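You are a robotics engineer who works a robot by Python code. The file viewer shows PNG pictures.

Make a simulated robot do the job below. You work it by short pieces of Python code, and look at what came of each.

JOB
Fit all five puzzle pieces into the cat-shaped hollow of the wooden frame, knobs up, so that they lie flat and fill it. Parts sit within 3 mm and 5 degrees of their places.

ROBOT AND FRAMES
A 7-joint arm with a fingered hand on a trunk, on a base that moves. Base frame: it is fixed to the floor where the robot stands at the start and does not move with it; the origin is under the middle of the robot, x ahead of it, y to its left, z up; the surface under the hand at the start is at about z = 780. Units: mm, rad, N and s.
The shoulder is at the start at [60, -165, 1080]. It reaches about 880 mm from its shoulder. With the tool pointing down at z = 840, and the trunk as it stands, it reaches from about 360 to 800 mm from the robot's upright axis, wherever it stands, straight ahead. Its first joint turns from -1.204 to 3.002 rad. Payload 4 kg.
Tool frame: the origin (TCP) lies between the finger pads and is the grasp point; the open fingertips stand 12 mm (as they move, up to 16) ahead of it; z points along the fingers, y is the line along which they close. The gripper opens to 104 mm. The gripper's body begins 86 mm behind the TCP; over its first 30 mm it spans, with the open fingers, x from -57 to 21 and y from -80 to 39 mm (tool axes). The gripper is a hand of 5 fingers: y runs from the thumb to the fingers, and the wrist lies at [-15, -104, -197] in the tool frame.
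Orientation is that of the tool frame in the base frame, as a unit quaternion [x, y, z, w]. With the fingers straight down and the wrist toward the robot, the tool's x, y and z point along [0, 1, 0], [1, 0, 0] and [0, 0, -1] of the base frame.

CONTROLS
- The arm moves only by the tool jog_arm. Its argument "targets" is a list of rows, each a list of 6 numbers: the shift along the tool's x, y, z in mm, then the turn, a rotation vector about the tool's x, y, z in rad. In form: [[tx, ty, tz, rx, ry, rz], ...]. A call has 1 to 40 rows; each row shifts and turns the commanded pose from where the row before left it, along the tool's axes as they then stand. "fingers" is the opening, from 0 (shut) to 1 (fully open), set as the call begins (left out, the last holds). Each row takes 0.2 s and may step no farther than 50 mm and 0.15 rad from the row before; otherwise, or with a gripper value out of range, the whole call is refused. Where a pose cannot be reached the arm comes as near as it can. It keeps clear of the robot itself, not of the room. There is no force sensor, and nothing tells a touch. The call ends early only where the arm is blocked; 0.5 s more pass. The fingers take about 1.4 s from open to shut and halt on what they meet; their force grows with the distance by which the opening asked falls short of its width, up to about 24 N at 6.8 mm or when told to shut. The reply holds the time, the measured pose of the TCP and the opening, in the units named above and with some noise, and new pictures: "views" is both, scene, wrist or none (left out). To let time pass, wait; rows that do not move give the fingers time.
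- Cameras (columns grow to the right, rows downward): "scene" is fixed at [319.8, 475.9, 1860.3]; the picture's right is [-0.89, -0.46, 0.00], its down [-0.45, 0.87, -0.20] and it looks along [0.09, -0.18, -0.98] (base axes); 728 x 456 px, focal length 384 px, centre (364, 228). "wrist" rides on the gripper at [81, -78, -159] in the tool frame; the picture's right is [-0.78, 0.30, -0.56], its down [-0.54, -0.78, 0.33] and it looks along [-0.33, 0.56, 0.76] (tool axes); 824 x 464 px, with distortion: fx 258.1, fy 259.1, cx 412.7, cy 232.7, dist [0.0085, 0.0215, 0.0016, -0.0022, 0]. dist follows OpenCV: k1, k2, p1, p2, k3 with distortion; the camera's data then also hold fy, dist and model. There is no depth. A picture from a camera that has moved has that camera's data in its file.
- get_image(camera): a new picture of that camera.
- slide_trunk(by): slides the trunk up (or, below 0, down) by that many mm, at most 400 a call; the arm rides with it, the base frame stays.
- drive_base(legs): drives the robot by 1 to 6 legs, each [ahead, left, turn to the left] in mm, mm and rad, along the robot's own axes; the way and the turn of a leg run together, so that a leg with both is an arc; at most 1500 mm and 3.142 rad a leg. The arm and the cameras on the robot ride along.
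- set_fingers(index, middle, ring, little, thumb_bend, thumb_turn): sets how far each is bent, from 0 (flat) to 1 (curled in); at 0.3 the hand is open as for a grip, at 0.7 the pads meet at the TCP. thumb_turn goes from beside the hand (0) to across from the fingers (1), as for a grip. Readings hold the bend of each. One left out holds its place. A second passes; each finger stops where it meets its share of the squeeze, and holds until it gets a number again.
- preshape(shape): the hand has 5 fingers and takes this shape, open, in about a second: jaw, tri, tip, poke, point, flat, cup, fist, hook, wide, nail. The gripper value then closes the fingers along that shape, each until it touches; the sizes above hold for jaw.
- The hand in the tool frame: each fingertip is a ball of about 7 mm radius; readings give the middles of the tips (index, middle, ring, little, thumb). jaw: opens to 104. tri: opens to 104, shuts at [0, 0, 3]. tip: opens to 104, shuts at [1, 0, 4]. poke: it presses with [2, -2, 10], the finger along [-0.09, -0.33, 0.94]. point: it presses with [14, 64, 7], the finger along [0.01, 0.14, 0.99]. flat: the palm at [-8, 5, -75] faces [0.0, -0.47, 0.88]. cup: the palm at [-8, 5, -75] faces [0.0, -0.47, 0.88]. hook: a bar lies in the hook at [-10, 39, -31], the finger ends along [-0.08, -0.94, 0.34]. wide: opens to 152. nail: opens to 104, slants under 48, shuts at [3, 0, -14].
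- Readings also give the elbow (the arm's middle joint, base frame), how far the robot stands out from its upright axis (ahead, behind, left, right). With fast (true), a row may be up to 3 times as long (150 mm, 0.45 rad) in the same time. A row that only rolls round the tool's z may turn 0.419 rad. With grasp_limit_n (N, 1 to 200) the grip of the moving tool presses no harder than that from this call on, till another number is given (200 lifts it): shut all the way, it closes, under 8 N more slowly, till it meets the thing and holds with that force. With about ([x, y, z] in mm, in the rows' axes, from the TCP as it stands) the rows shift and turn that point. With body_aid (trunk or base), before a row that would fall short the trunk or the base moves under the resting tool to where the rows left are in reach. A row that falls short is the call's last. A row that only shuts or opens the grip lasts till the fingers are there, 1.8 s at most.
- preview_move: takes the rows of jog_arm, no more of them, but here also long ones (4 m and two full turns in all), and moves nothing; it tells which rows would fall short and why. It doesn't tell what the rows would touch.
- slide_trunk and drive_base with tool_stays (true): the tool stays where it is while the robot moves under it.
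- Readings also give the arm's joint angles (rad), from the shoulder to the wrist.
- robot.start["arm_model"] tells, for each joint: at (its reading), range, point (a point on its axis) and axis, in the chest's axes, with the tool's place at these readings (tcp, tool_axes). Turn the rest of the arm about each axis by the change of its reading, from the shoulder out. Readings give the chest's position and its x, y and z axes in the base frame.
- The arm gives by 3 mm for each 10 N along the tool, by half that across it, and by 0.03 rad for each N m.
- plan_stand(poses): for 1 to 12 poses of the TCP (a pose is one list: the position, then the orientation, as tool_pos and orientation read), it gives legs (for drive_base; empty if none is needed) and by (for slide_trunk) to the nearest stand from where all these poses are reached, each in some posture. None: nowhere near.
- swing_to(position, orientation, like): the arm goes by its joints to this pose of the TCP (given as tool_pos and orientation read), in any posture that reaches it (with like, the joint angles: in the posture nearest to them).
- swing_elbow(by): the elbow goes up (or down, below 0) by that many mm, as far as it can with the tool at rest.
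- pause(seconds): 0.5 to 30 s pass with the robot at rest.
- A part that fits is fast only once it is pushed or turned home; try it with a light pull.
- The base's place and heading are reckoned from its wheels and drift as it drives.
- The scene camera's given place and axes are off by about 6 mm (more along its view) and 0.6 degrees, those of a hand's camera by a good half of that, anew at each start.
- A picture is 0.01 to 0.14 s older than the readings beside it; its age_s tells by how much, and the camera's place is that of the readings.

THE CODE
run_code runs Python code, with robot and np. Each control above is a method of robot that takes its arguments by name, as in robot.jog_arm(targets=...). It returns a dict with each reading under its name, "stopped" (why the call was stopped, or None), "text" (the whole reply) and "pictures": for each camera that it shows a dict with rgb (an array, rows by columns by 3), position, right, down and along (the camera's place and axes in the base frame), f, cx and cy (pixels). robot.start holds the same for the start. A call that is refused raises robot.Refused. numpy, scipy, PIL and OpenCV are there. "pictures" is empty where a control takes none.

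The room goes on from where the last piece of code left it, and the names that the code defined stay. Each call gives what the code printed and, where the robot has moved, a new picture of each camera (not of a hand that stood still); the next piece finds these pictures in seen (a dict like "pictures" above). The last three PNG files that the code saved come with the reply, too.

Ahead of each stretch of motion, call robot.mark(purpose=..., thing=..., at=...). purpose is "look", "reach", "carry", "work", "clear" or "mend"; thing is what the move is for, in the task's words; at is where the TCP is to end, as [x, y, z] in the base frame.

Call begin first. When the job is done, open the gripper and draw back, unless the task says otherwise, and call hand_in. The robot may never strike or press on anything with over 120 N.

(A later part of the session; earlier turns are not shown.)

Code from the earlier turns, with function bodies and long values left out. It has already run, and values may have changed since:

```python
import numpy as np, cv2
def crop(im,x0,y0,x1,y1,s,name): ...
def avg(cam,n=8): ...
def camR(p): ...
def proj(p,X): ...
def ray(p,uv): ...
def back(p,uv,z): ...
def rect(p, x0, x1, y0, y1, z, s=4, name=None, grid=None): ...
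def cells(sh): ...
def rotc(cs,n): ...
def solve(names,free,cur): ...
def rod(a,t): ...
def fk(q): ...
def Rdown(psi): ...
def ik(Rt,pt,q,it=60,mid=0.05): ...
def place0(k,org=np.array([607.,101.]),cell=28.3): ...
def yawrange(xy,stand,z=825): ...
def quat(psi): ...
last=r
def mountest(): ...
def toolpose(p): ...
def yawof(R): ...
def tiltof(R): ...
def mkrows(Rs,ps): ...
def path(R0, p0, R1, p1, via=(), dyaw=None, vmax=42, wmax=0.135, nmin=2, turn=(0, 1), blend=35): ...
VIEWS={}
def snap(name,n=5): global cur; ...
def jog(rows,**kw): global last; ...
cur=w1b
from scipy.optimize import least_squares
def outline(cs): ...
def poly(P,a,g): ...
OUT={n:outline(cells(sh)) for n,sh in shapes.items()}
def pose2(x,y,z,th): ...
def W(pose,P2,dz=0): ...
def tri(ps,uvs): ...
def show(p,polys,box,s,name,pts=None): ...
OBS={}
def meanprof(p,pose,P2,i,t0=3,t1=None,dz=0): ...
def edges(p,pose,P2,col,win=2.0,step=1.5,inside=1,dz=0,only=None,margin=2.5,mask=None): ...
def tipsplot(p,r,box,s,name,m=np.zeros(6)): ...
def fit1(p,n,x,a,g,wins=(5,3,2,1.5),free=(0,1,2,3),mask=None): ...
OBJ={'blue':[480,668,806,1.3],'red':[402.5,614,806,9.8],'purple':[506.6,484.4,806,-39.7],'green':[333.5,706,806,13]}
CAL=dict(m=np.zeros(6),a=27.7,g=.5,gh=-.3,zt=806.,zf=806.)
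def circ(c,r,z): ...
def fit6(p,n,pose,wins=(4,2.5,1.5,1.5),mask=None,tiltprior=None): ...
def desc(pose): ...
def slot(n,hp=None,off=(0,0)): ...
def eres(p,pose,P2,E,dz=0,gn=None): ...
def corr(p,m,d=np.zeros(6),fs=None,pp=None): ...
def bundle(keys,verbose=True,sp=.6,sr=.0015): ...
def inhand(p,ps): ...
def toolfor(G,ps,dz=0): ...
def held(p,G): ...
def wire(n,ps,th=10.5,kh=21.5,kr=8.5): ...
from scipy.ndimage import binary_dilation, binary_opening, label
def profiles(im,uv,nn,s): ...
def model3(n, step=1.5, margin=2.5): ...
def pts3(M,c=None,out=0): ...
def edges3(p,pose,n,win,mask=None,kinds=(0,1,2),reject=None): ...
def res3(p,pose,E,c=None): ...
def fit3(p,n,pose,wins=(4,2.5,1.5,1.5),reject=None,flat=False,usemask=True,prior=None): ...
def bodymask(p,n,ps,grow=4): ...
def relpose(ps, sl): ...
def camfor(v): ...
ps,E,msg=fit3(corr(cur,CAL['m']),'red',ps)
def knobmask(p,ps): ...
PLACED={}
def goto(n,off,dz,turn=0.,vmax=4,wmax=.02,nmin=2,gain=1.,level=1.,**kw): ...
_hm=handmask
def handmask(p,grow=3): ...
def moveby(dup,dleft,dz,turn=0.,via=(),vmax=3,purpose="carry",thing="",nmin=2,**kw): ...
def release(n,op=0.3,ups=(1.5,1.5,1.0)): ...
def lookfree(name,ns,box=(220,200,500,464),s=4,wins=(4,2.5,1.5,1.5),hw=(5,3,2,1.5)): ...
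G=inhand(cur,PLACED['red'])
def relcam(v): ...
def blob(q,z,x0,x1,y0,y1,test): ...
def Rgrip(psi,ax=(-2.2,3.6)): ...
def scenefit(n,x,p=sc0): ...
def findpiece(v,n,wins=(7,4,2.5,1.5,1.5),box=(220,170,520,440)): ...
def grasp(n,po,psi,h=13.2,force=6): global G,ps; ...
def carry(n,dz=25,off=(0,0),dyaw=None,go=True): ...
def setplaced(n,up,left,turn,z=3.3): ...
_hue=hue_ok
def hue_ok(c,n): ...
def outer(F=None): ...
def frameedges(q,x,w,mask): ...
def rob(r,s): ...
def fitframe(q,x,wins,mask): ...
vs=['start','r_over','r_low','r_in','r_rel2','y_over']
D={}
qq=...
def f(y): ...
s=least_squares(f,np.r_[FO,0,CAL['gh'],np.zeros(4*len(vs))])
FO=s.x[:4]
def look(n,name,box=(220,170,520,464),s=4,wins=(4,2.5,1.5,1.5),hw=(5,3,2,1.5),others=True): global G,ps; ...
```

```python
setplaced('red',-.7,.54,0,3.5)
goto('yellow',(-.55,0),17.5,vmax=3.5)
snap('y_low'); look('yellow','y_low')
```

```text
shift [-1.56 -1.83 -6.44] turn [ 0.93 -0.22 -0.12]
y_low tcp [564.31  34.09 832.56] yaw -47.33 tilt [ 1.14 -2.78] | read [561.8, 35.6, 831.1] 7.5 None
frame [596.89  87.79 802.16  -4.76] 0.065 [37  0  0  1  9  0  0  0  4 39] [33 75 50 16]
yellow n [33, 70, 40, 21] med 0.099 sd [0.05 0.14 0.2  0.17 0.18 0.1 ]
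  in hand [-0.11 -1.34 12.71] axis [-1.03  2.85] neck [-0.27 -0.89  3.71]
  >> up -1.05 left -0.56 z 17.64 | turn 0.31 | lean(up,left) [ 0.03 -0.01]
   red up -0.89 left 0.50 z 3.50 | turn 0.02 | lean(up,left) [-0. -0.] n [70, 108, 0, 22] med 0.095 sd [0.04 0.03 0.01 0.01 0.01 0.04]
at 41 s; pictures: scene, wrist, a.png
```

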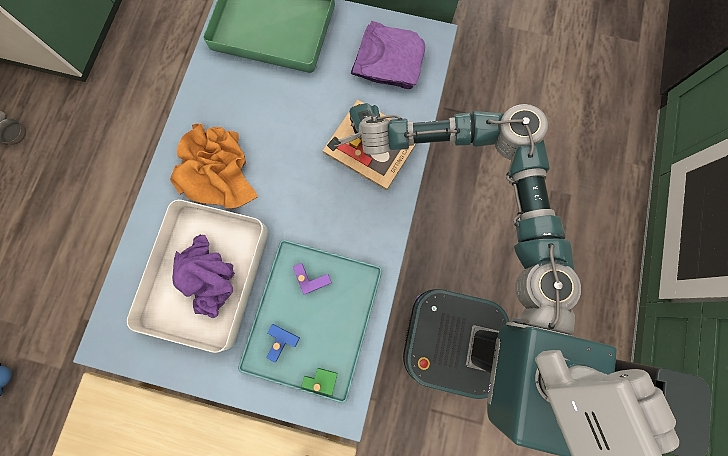

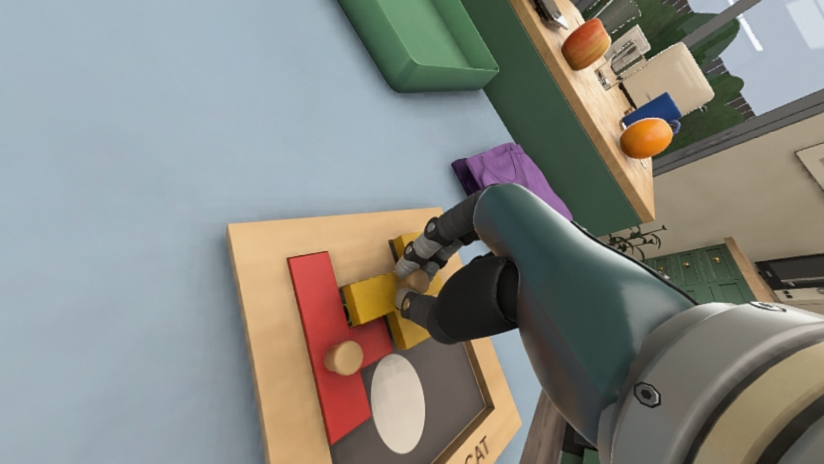

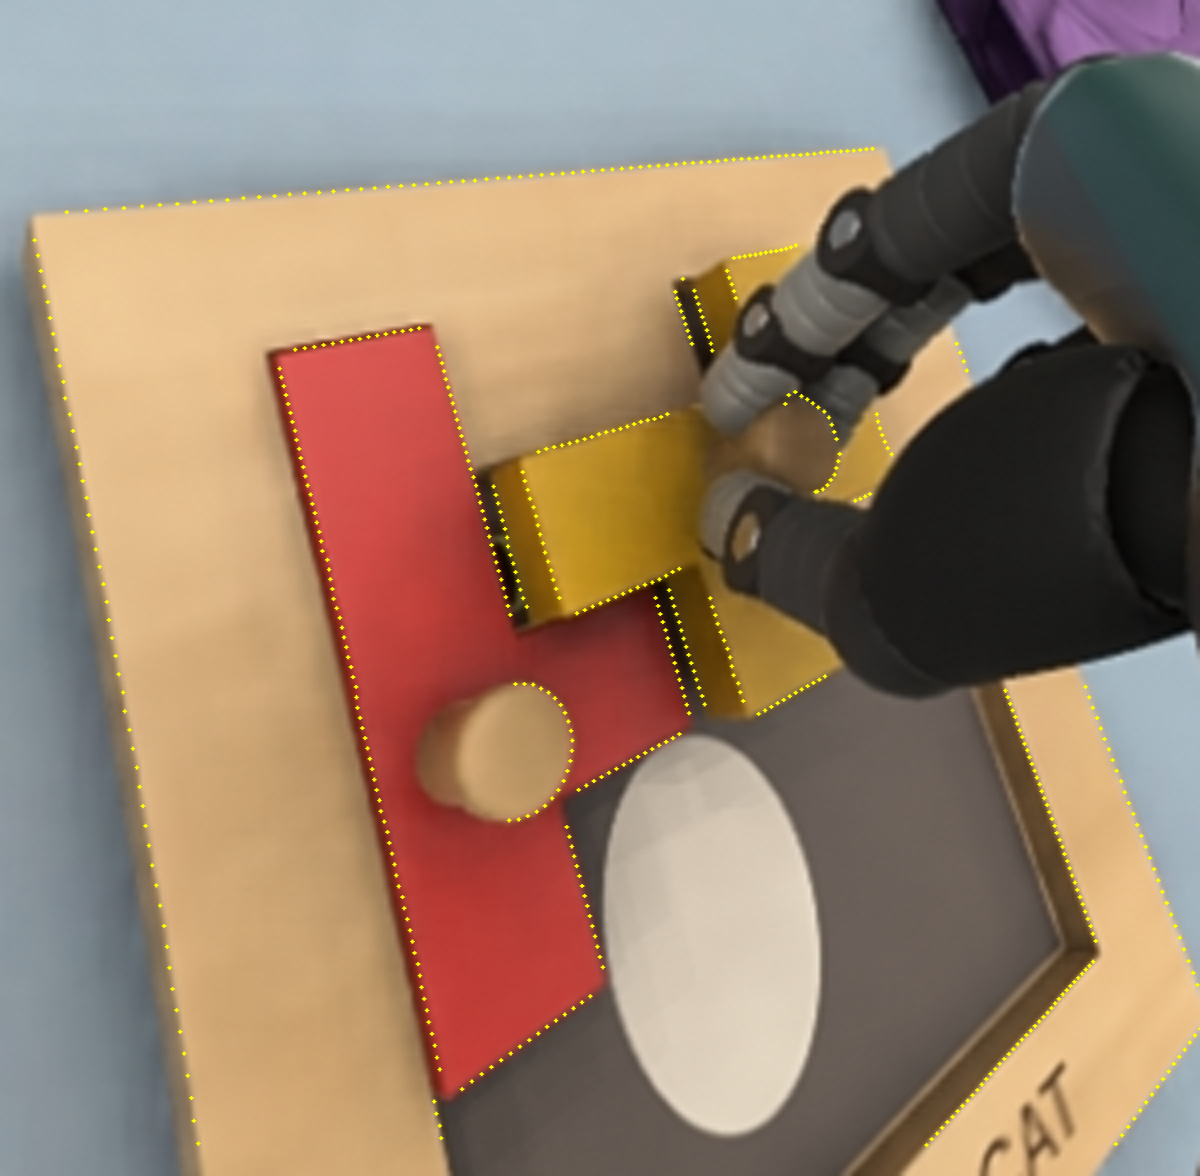

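```python
moveby(0.45,0.55,-4.0,turn=-0.3,via=[(0.4,0.5,-1.2)],thing="yellow puzzle piece",vmax=2)
snap('y_low2'); look('yellow','y_low2')
```

```text
y_low2 tcp [564.09  35.39 828.01] yaw -47.84 tilt [ 1.17 -2.77] | read [563.7, 36.0, 827.1] 7.5 None
frame [596.41  87.95 801.08  -4.75] 0.06 [37  0  0  0  0  0  0  0  3 40] [32 75 50 17]
yellow n [33, 67, 40, 19] med 0.115 sd [0.05 0.14 0.21 0.2  0.18 0.1 ]
  in hand [-0.28 -1.2  12.87] axis [-0.75  2.53] neck [-0.4  -0.8   3.71]
  >> up -0.91 left 0.39 z 14.02 | turn -0.30 | lean(up,left) [-0.06  0.39]
   red up -0.89 left 0.52 z 3.50 | turn -0.01 | lean(up,left) [-0. -0.] n [70, 75, 0, 22] med 0.140 sd [0.04 0.03 0.01 0.01 0.01 0.05]
at 42 s; pictures: scene, wrist, a.png
```

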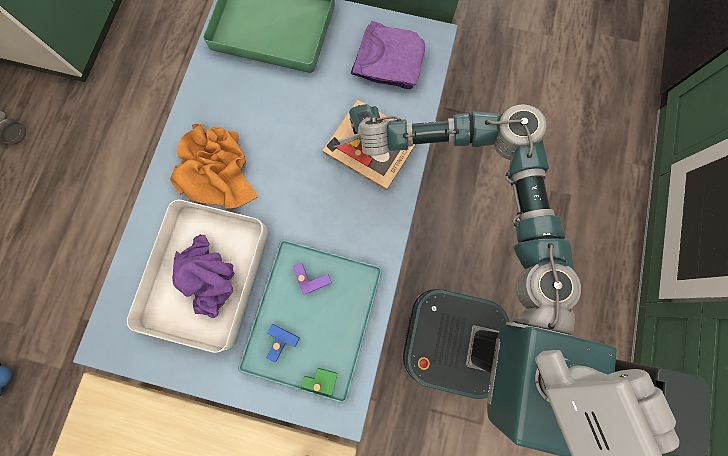

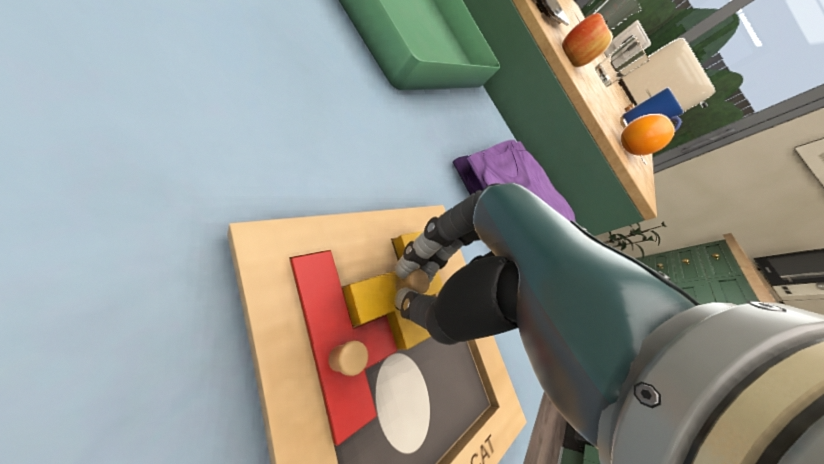

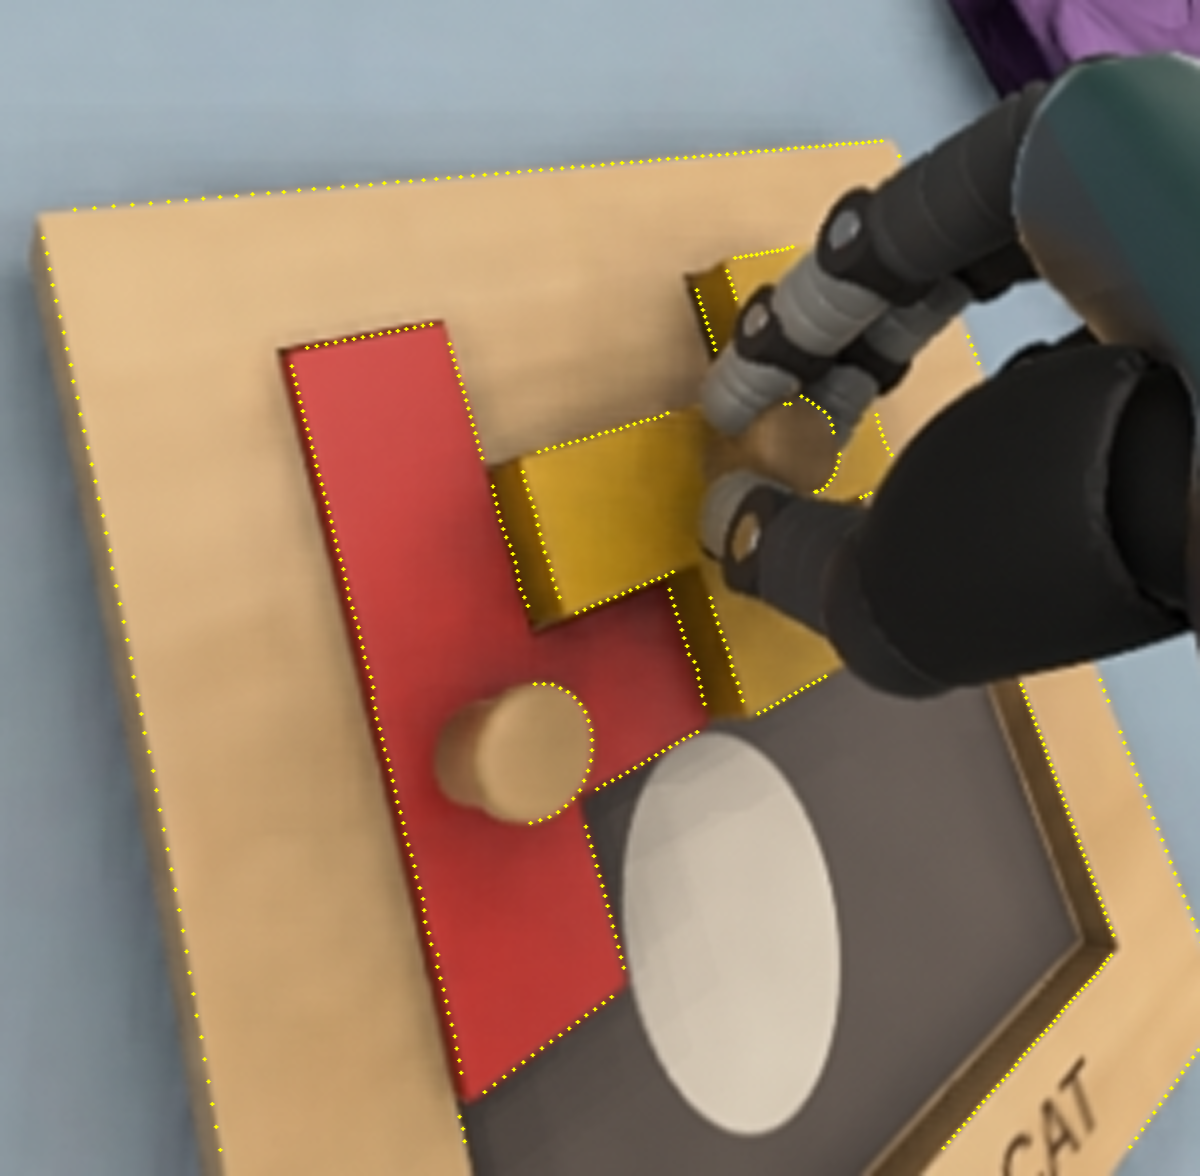

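```python
moveby(0.25,-0.1,-8.0,turn=0.1,thing="yellow puzzle piece",vmax=2.5)
snap('y_in'); look('yellow','y_in')
```

```text
y_in tcp [564.01  34.59 818.62] yaw -47.87 tilt [ 1.02 -2.77] | read [563.0, 37.0, 818.8] 7.5 None
frame [596.18  87.87 799.95  -4.79] 0.072 [37  0  0  0  0  0  0  0  2 37] [27 75 48 15]
yellow n [32, 69, 0, 21] med 0.071 sd [0.05 0.17 0.21 0.22 0.19 0.1 ]
  in hand [-0.29 -1.15 12.93] axis [-0.93  2.82] neck [-0.44 -0.7   3.71]
  >> up -0.65 left -0.38 z 5.70 | turn -0.19 | lean(up,left) [0.18 0.06]
   red up -0.75 left 0.54 z 3.50 | turn -0.01 | lean(up,left) [-0. -0.] n [70, 73, 0, 22] med 0.131 sd [0.04 0.03 0.01 0.01 0.01 0.05]
at 43 s; pictures: scene, wrist, a.png
```

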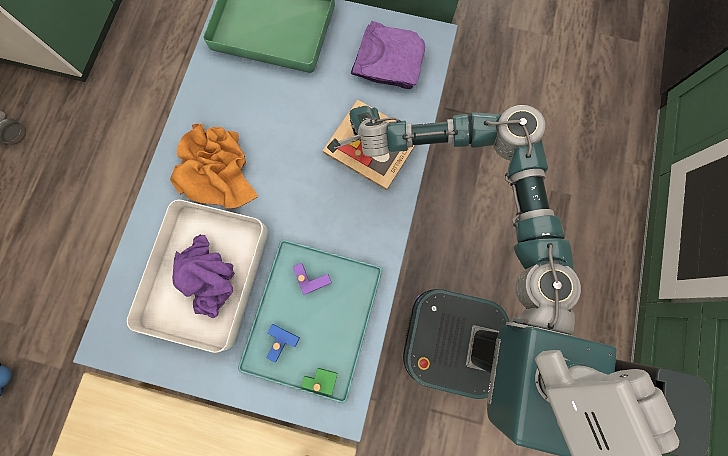

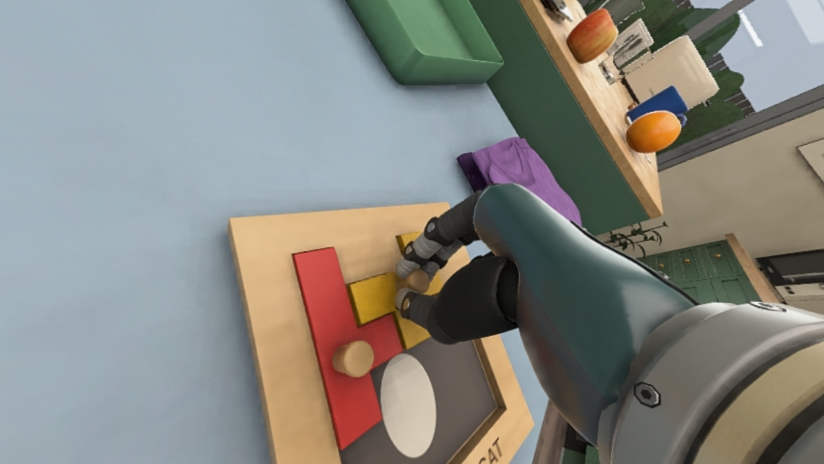

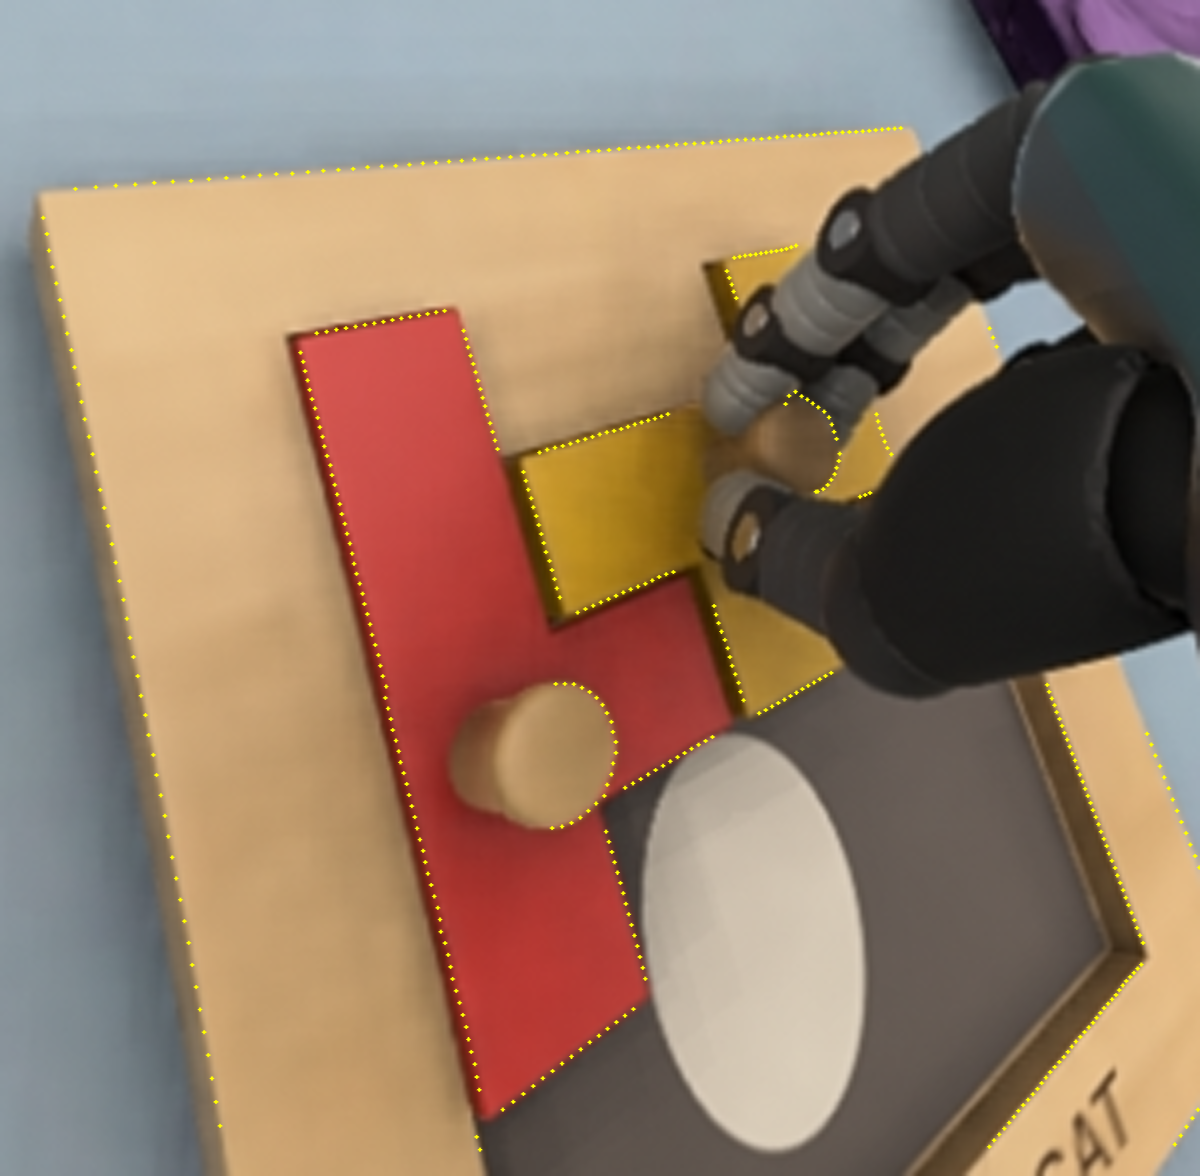

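```python
moveby(1.4,0.9,-2.4,turn=0.1,via=[(1.2,0.8,-1.0)],thing="yellow puzzle piece",vmax=1.5)
snap('y_seat'); look('yellow','y_seat')
```

```text
y_seat tcp [565.61  35.57 818.17] yaw -47.87 tilt [ 1.05 -2.7 ] | read [564.5, 37.3, 816.4] 6.8 None
frame [596.37  88.64 801.03  -4.77] 0.069 [39  0  0  0  0  0  0  0  2 35] [29 75 48 14]
yellow n [33, 70, 0, 18] med 0.094 sd [0.05 0.17 0.22 0.23 0.21 0.1 ]
  in hand [-0.87 -1.14 13.13] axis [-0.29  2.47] neck [-0.91 -0.73  3.71]
  >> up 0.35 left -0.46 z 4.00 | turn -0.00 | lean(up,left) [0.33 0.7 ]
   red up -0.88 left 0.49 z 3.50 | turn 0.02 | lean(up,left) [-0. -0.] n [70, 74, 0, 21] med 0.166 sd [0.04 0.03 0.01 0.01 0.01 0.05]
at 44 s; pictures: scene, wrist, a.png
```

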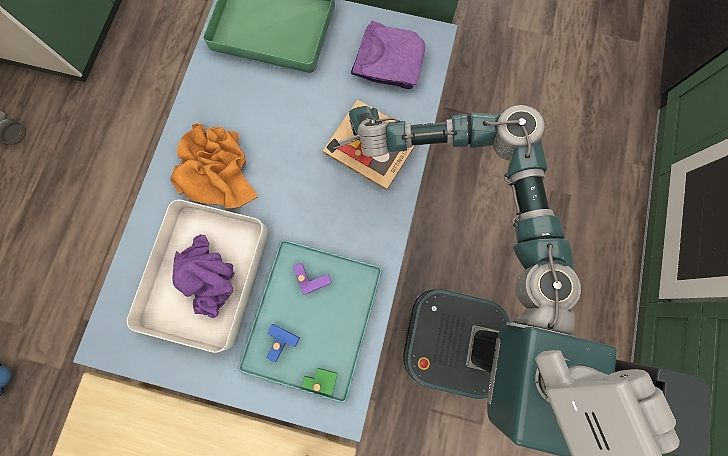

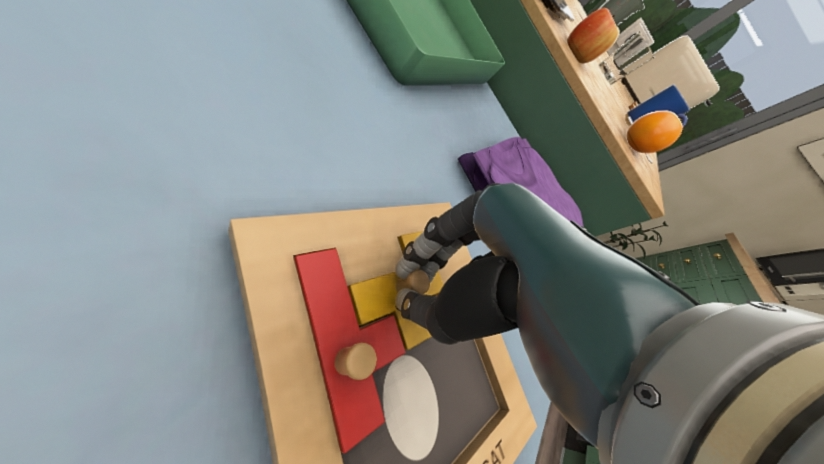

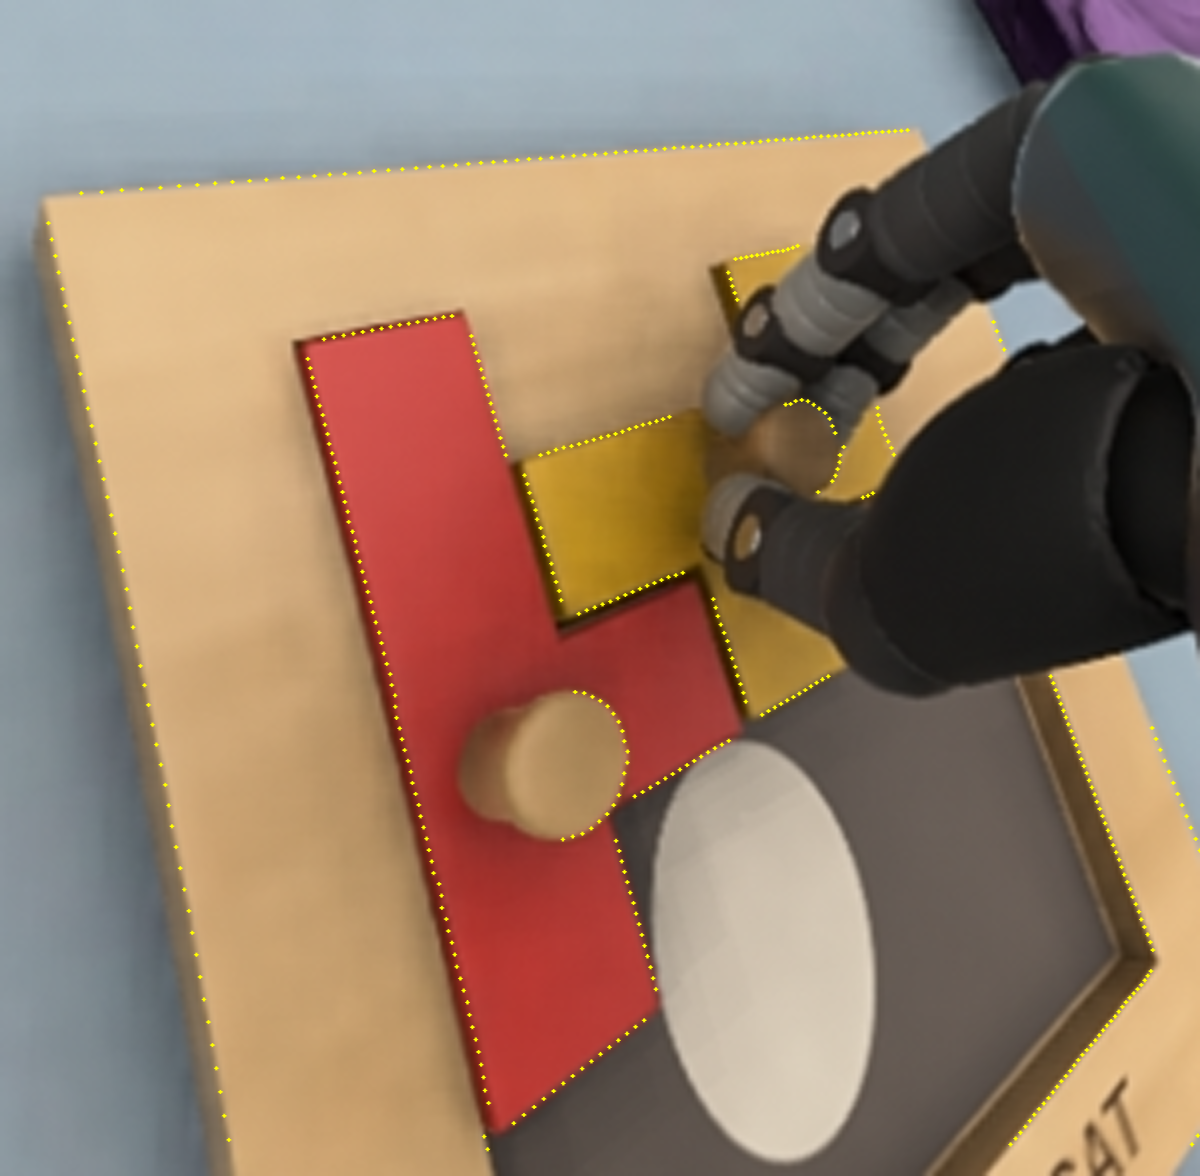

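```python
PLACED['yellow']=ps
release('yellow',op=0.32,ups=(0.5,1.5,2.0,3.0))
snap('y_rel'); look(None,'y_rel',others='free')
crop(cur['rgb'],300,215,470,385,7,'b.png')
```

```text
y_rel tcp [565.23  35.26 824.07] yaw -47.90 tilt [ 1.01 -2.75] | read [565.4, 36.5, 823.3] 33.0 None
frame [595.1   87.64 801.44  -4.79] 0.056 [34  0  0  0  0  0  0  0  2 37] [30 66 48 15]
   red up -0.72 left 0.58 z 3.51 | turn -0.01 | lean(up,left) [ 0.1  -0.14] n [70, 101, 0, 21] med 0.109 sd [0.05 0.06 0.13 0.17 0.16 0.07]
   yellow up 0.43 left -0.50 z 3.20 | turn -0.00 | lean(up,left) [0.12 0.2 ] n [21, 71, 0, 22] med 0.103 sd [0.05 0.23 0.31 0.21 0.32 0.12]
at 46 s; pictures: scene, wrist, a.png, b.png
```

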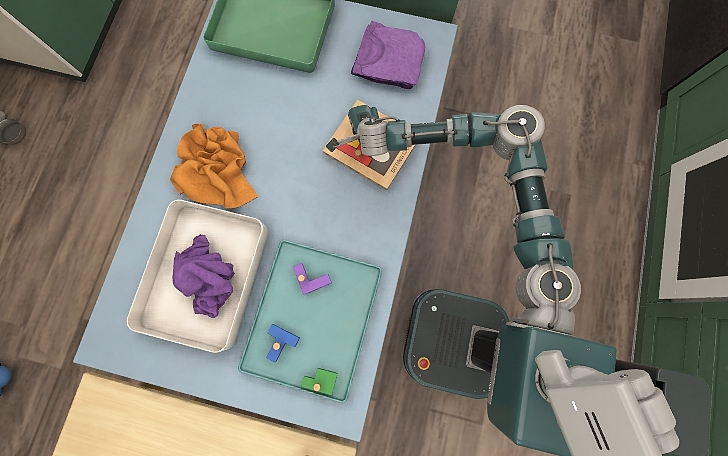

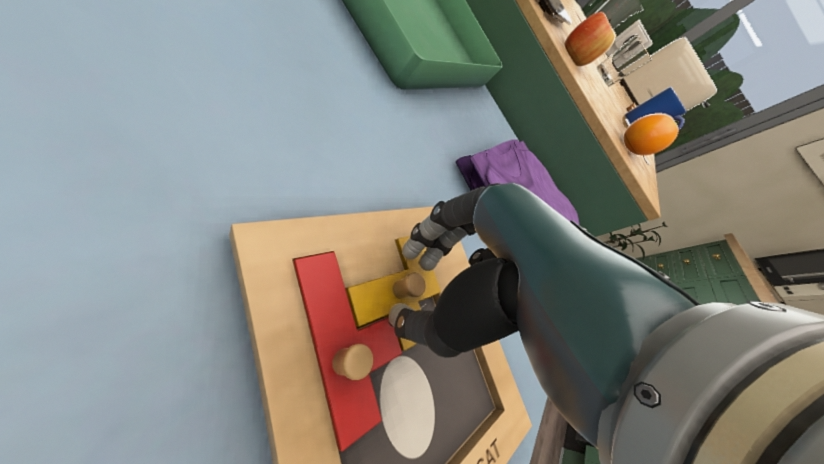

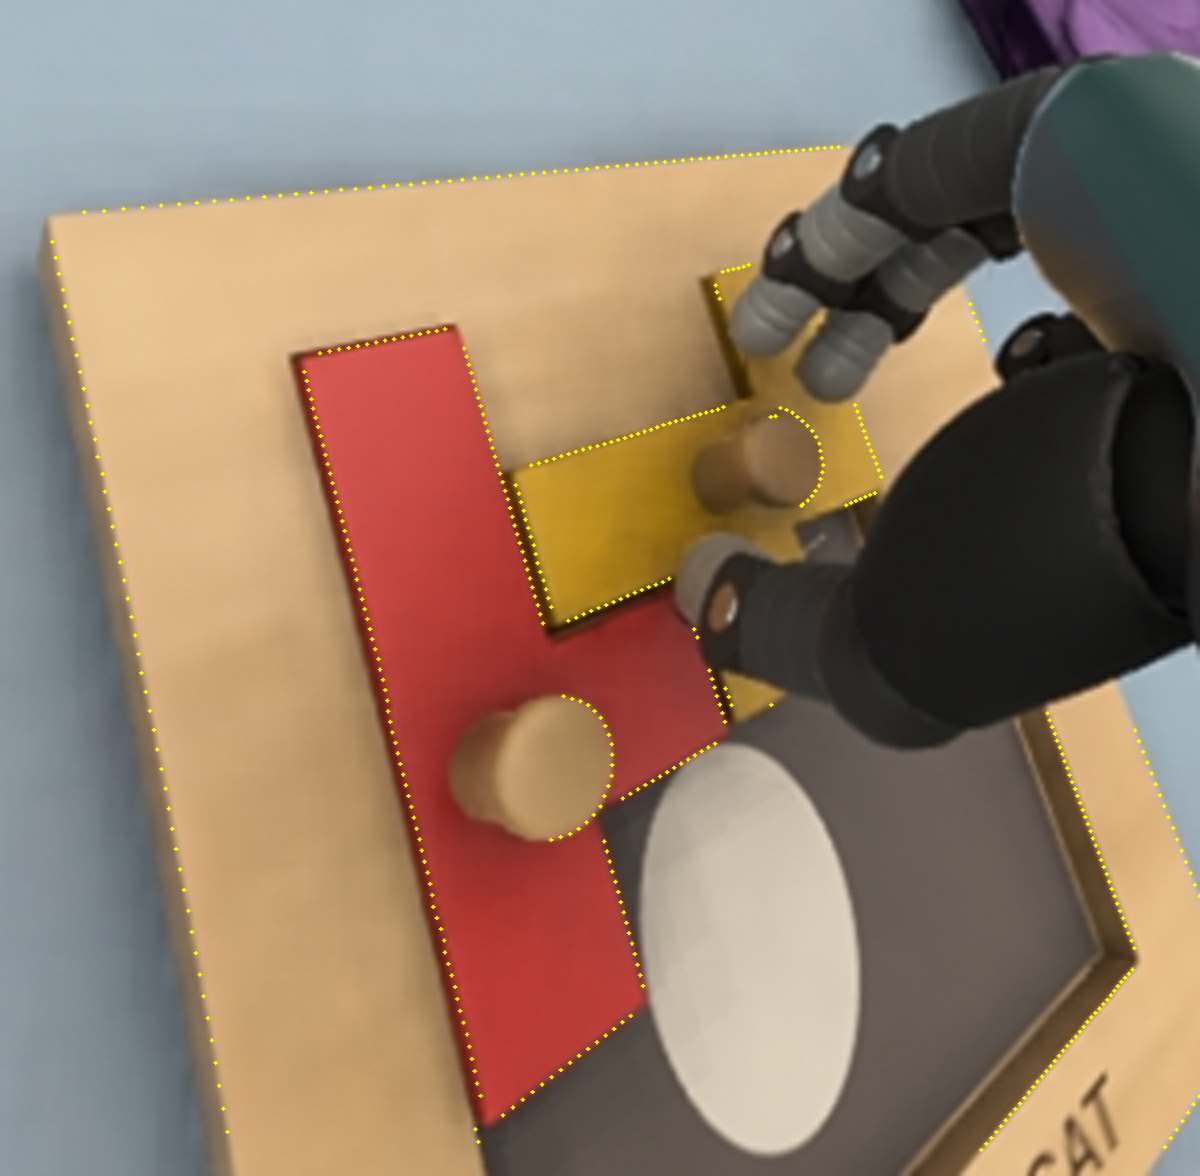

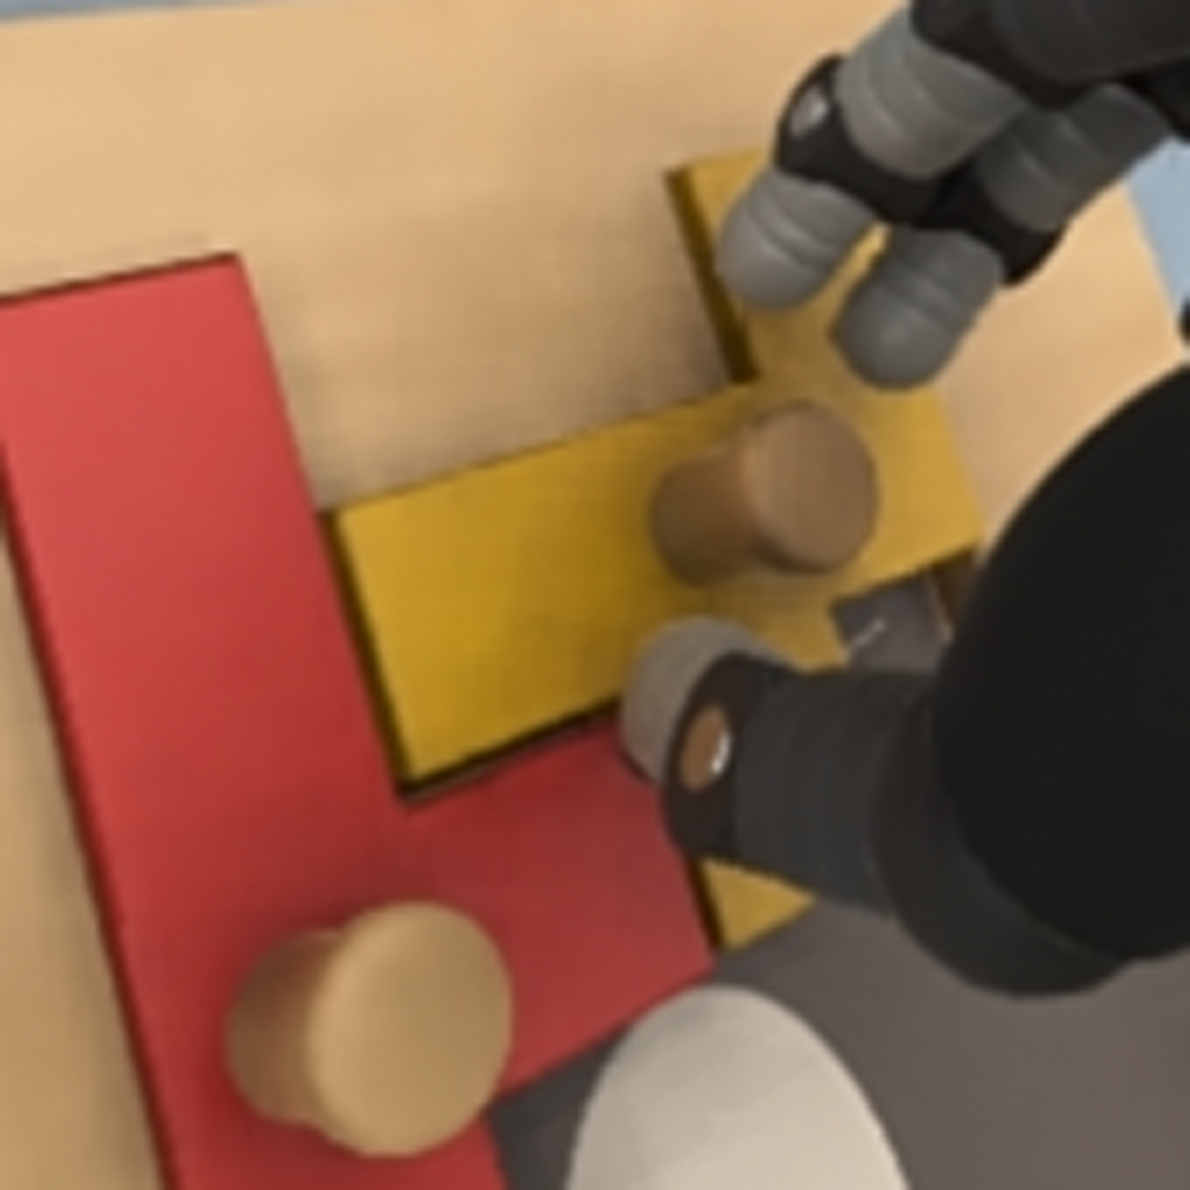

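```python
setplaced('yellow',.43,-.35,0,3.5); setplaced('red',-.75,.55,0,3.5)
def reach(n,psi,z=858,op=0.38,dyaw=None,go=True,rise=58):
    R0,p0=toolpose(cur); p1=np.array([OBJ[n][0],OBJ[n][1],z])
    rows=path(R0,p0,Rgrip(psi),p1,via=[p0+[0,0,rise],(p0*.25+p1*.75)*[1,1,0]+[0,0,890]],turn=(.08,1),blend=40,dyaw=dyaw)
    pv=robot.preview_move(targets=rows)['text']; print(len(rows),pv[:200])
    if not pv.startswith('every row') or not go: return False
    robot.mark(purpose="reach",thing="knob of the %s puzzle piece"%n,at=[float(v) for v in p1.round(1)])
    jog(rows,fingers=op); print(last['joint angles'],last['elbow']); return True
if reach('blue',47,op=0.36):
    snap('b_hover'); po=findpiece('b_hover','blue')
```

```text
19 every row is in reach
fingertips at the last pose, as now bent (base frame): [[488.0, 692.0, 853.0], [501.0, 679.0, 854.0], [488.0, 645.0, 911.0], [494.0, 636.0, 919.0], [462.0, 650.0, 851.0]]
[1.501, 0.354, -1.571, 1.587, 0.988, -1.028, 0.787] [350.1, 260.8, 1060.0]
b_hover tcp [478.14 667.73 857.36] yaw 47.51 tilt [4.32 1.15] | read [478.6, 667.8, 857.0] 36.4 None
blue at [479.44 667.9  802.76] yaw 1.34 tilt [-0.31 -0.2 ] n [48, 68, 48, 22] med 0.092 sd [0.12 0.05 0.21 0.26 0.21 0.15]
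at 50 s; pictures: scene, wrist, a.png
```

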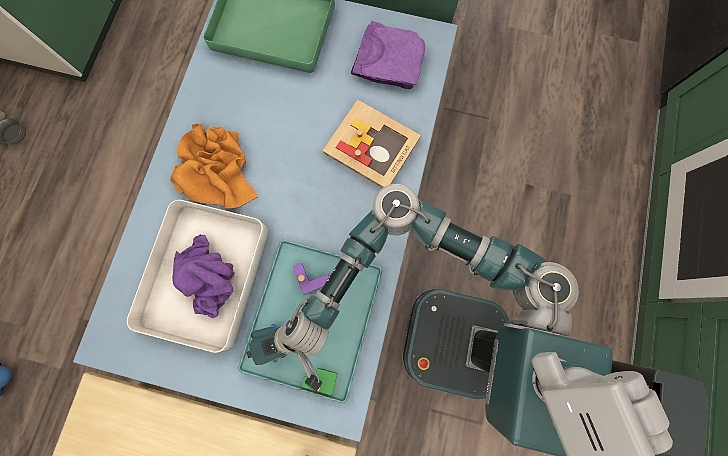

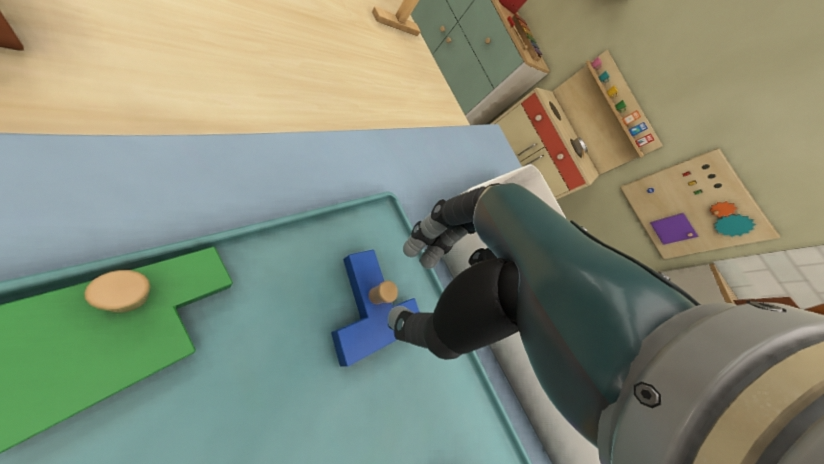

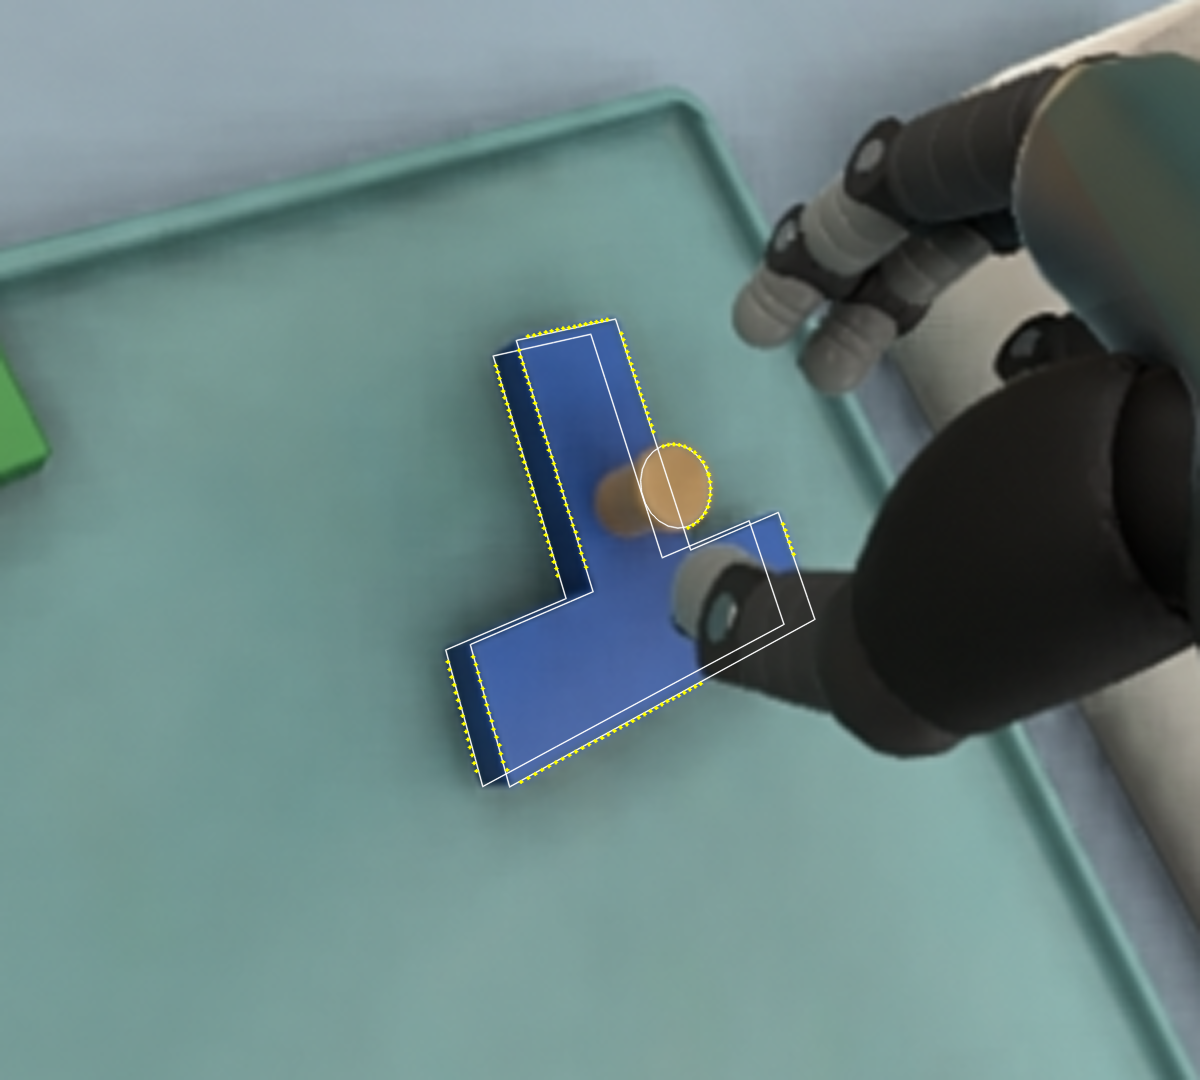

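```python
ok=grasp('blue',po,47)
```

```text
b_pre tcp [481.42 667.28 815.4 ] yaw 47.08 tilt [3.85 0.91] | read [480.9, 667.9, 814.4] 36.4 None
at [480.39 668.06 802.45] yaw 1.28 tilt [-0.38 -0.08] n [48, 44, 48, 22] med 0.092 sd [0.13 0.06 0.2  0.35 0.27 0.2 ]
  in hand [ 1.78 -0.87 12.86] axis [-1.97  2.99] neck [ 1.46 -0.39  3.72]
6.2 [[8.9, 10.7, 3.8], [-8.4, 11.8, 4.1], [-24.9, -6.5, -56.4], [-36.5, -8.1, -62.5], [-0.3, -10.3, 3.0]]
b_grip tcp [481.12 667.23 815.11] yaw 47.09 tilt [3.86 0.92] | read [480.5, 667.8, 814.1] 6.2 None
at [481.85 668.49 802.43] yaw 0.26 tilt [-0.67  0.1 ] n [46, 52, 48, 22] med 0.092 sd [0.12 0.05 0.17 0.24 0.28 0.15]
  in hand [ 0.81  0.69 12.72] axis [-1.63  2.92] neck [0.55 1.15 3.72]
at 53 s; pictures: scene, wrist, a.png
```

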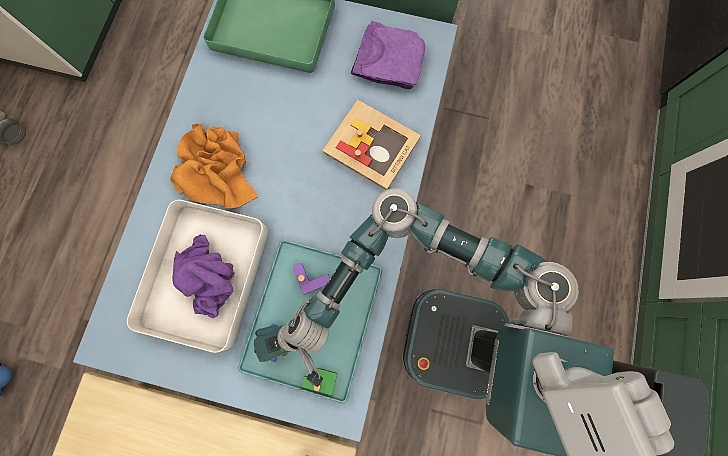

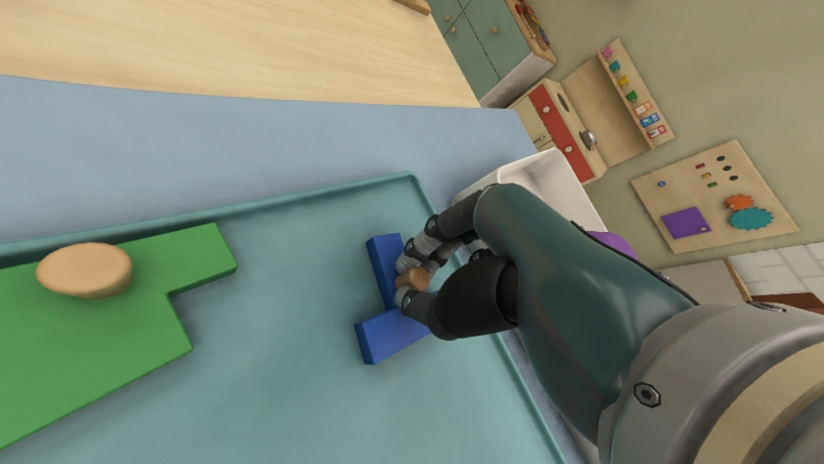

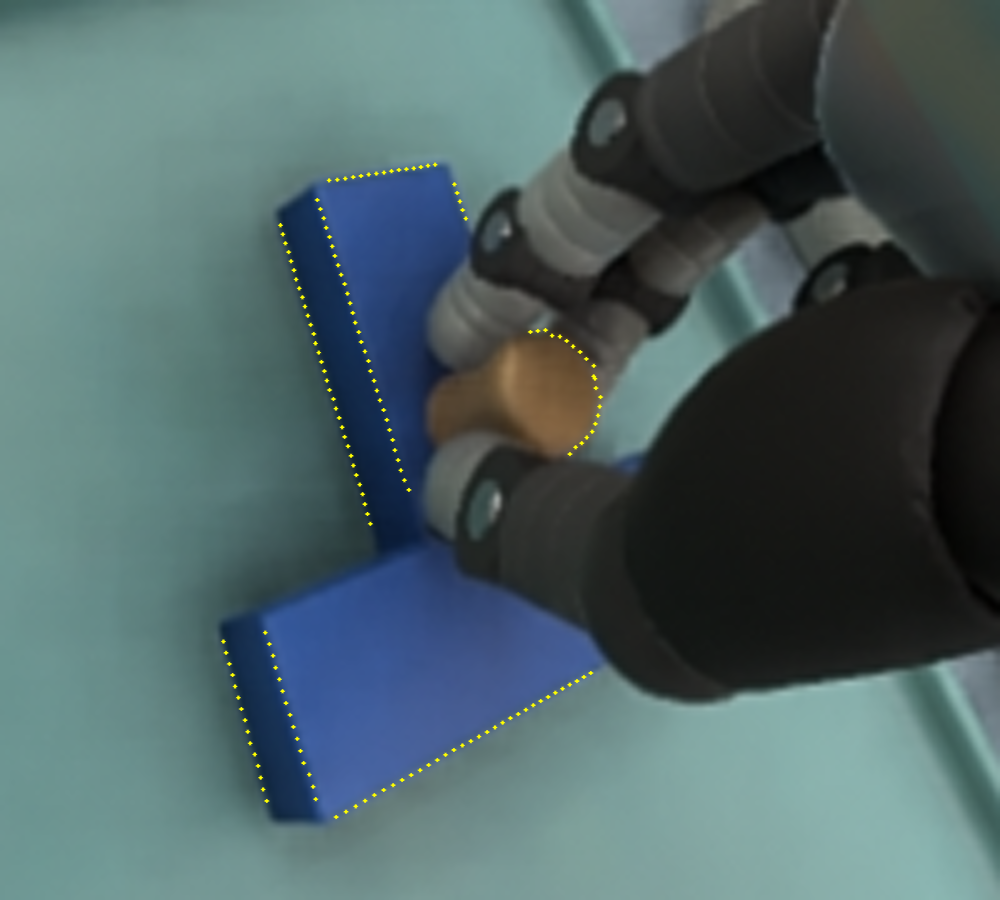

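```python
OBJ['hollow']=[593.5,88.2,801.3,-4.85]; setplaced('yellow',.43,-.35,0,3.5); setplaced('red',-.75,.55,0,3.5)
if carry('blue',off=(-2.5,0)):
    snap('b_over'); look('blue','b_over',hw=(9,6,4,2,1.5),box=(200,170,520,464))
```

```text
20 [502.8  39.  839. ] 42.0 every row is in reach
fingertips at the last pose, as now bent (base frame): [[502.0, 53.0, 835.0], [515.0, 41.0, 835.0]
[1.349, 1.611, -1.491, 1.466, 2.07, -0.881, -0.84] [100.7, -49.7, 1079.8]
b_over tcp [500.13  38.9  839.48] yaw 41.50 tilt [3.41 0.75] | read [498.9, 40.4, 838.8] 7.2 None
frame [592.73  87.22 801.48  -4.81] 0.083 [53 12  0  0  0  0  0  0 33 90] [61 12 86 63]
blue n [28, 48, 48, 20] med 0.075 sd [0.11 0.05 0.17 0.24 0.3  0.15]
  in hand [ 0.77  0.71 12.31] axis [-2.89  2.73] neck [0.33 1.12 3.72]
  >> up -4.42 left 0.78 z 25.73 | turn -0.76 | lean(up,left) [ 0.64 -1.07]
   red up -0.43 left 0.40 z 3.50 | turn -0.04 | lean(up,left) [ 0. -0.] n [15, 55, 0, 17] med 0.044 sd [0.09 0.06 0.01 0.01 0.01 0.1 ]
   yellow up 0.86 left -0.46 z 3.50 | turn -0.00 | lean(up,left) [-0.  0.] n [0, 0, 0, 9] med 0.041 sd [0.33 0.36 0.01 0.01 0.01 8.  ]
at 58 s; pictures: scene, wrist, a.png
```

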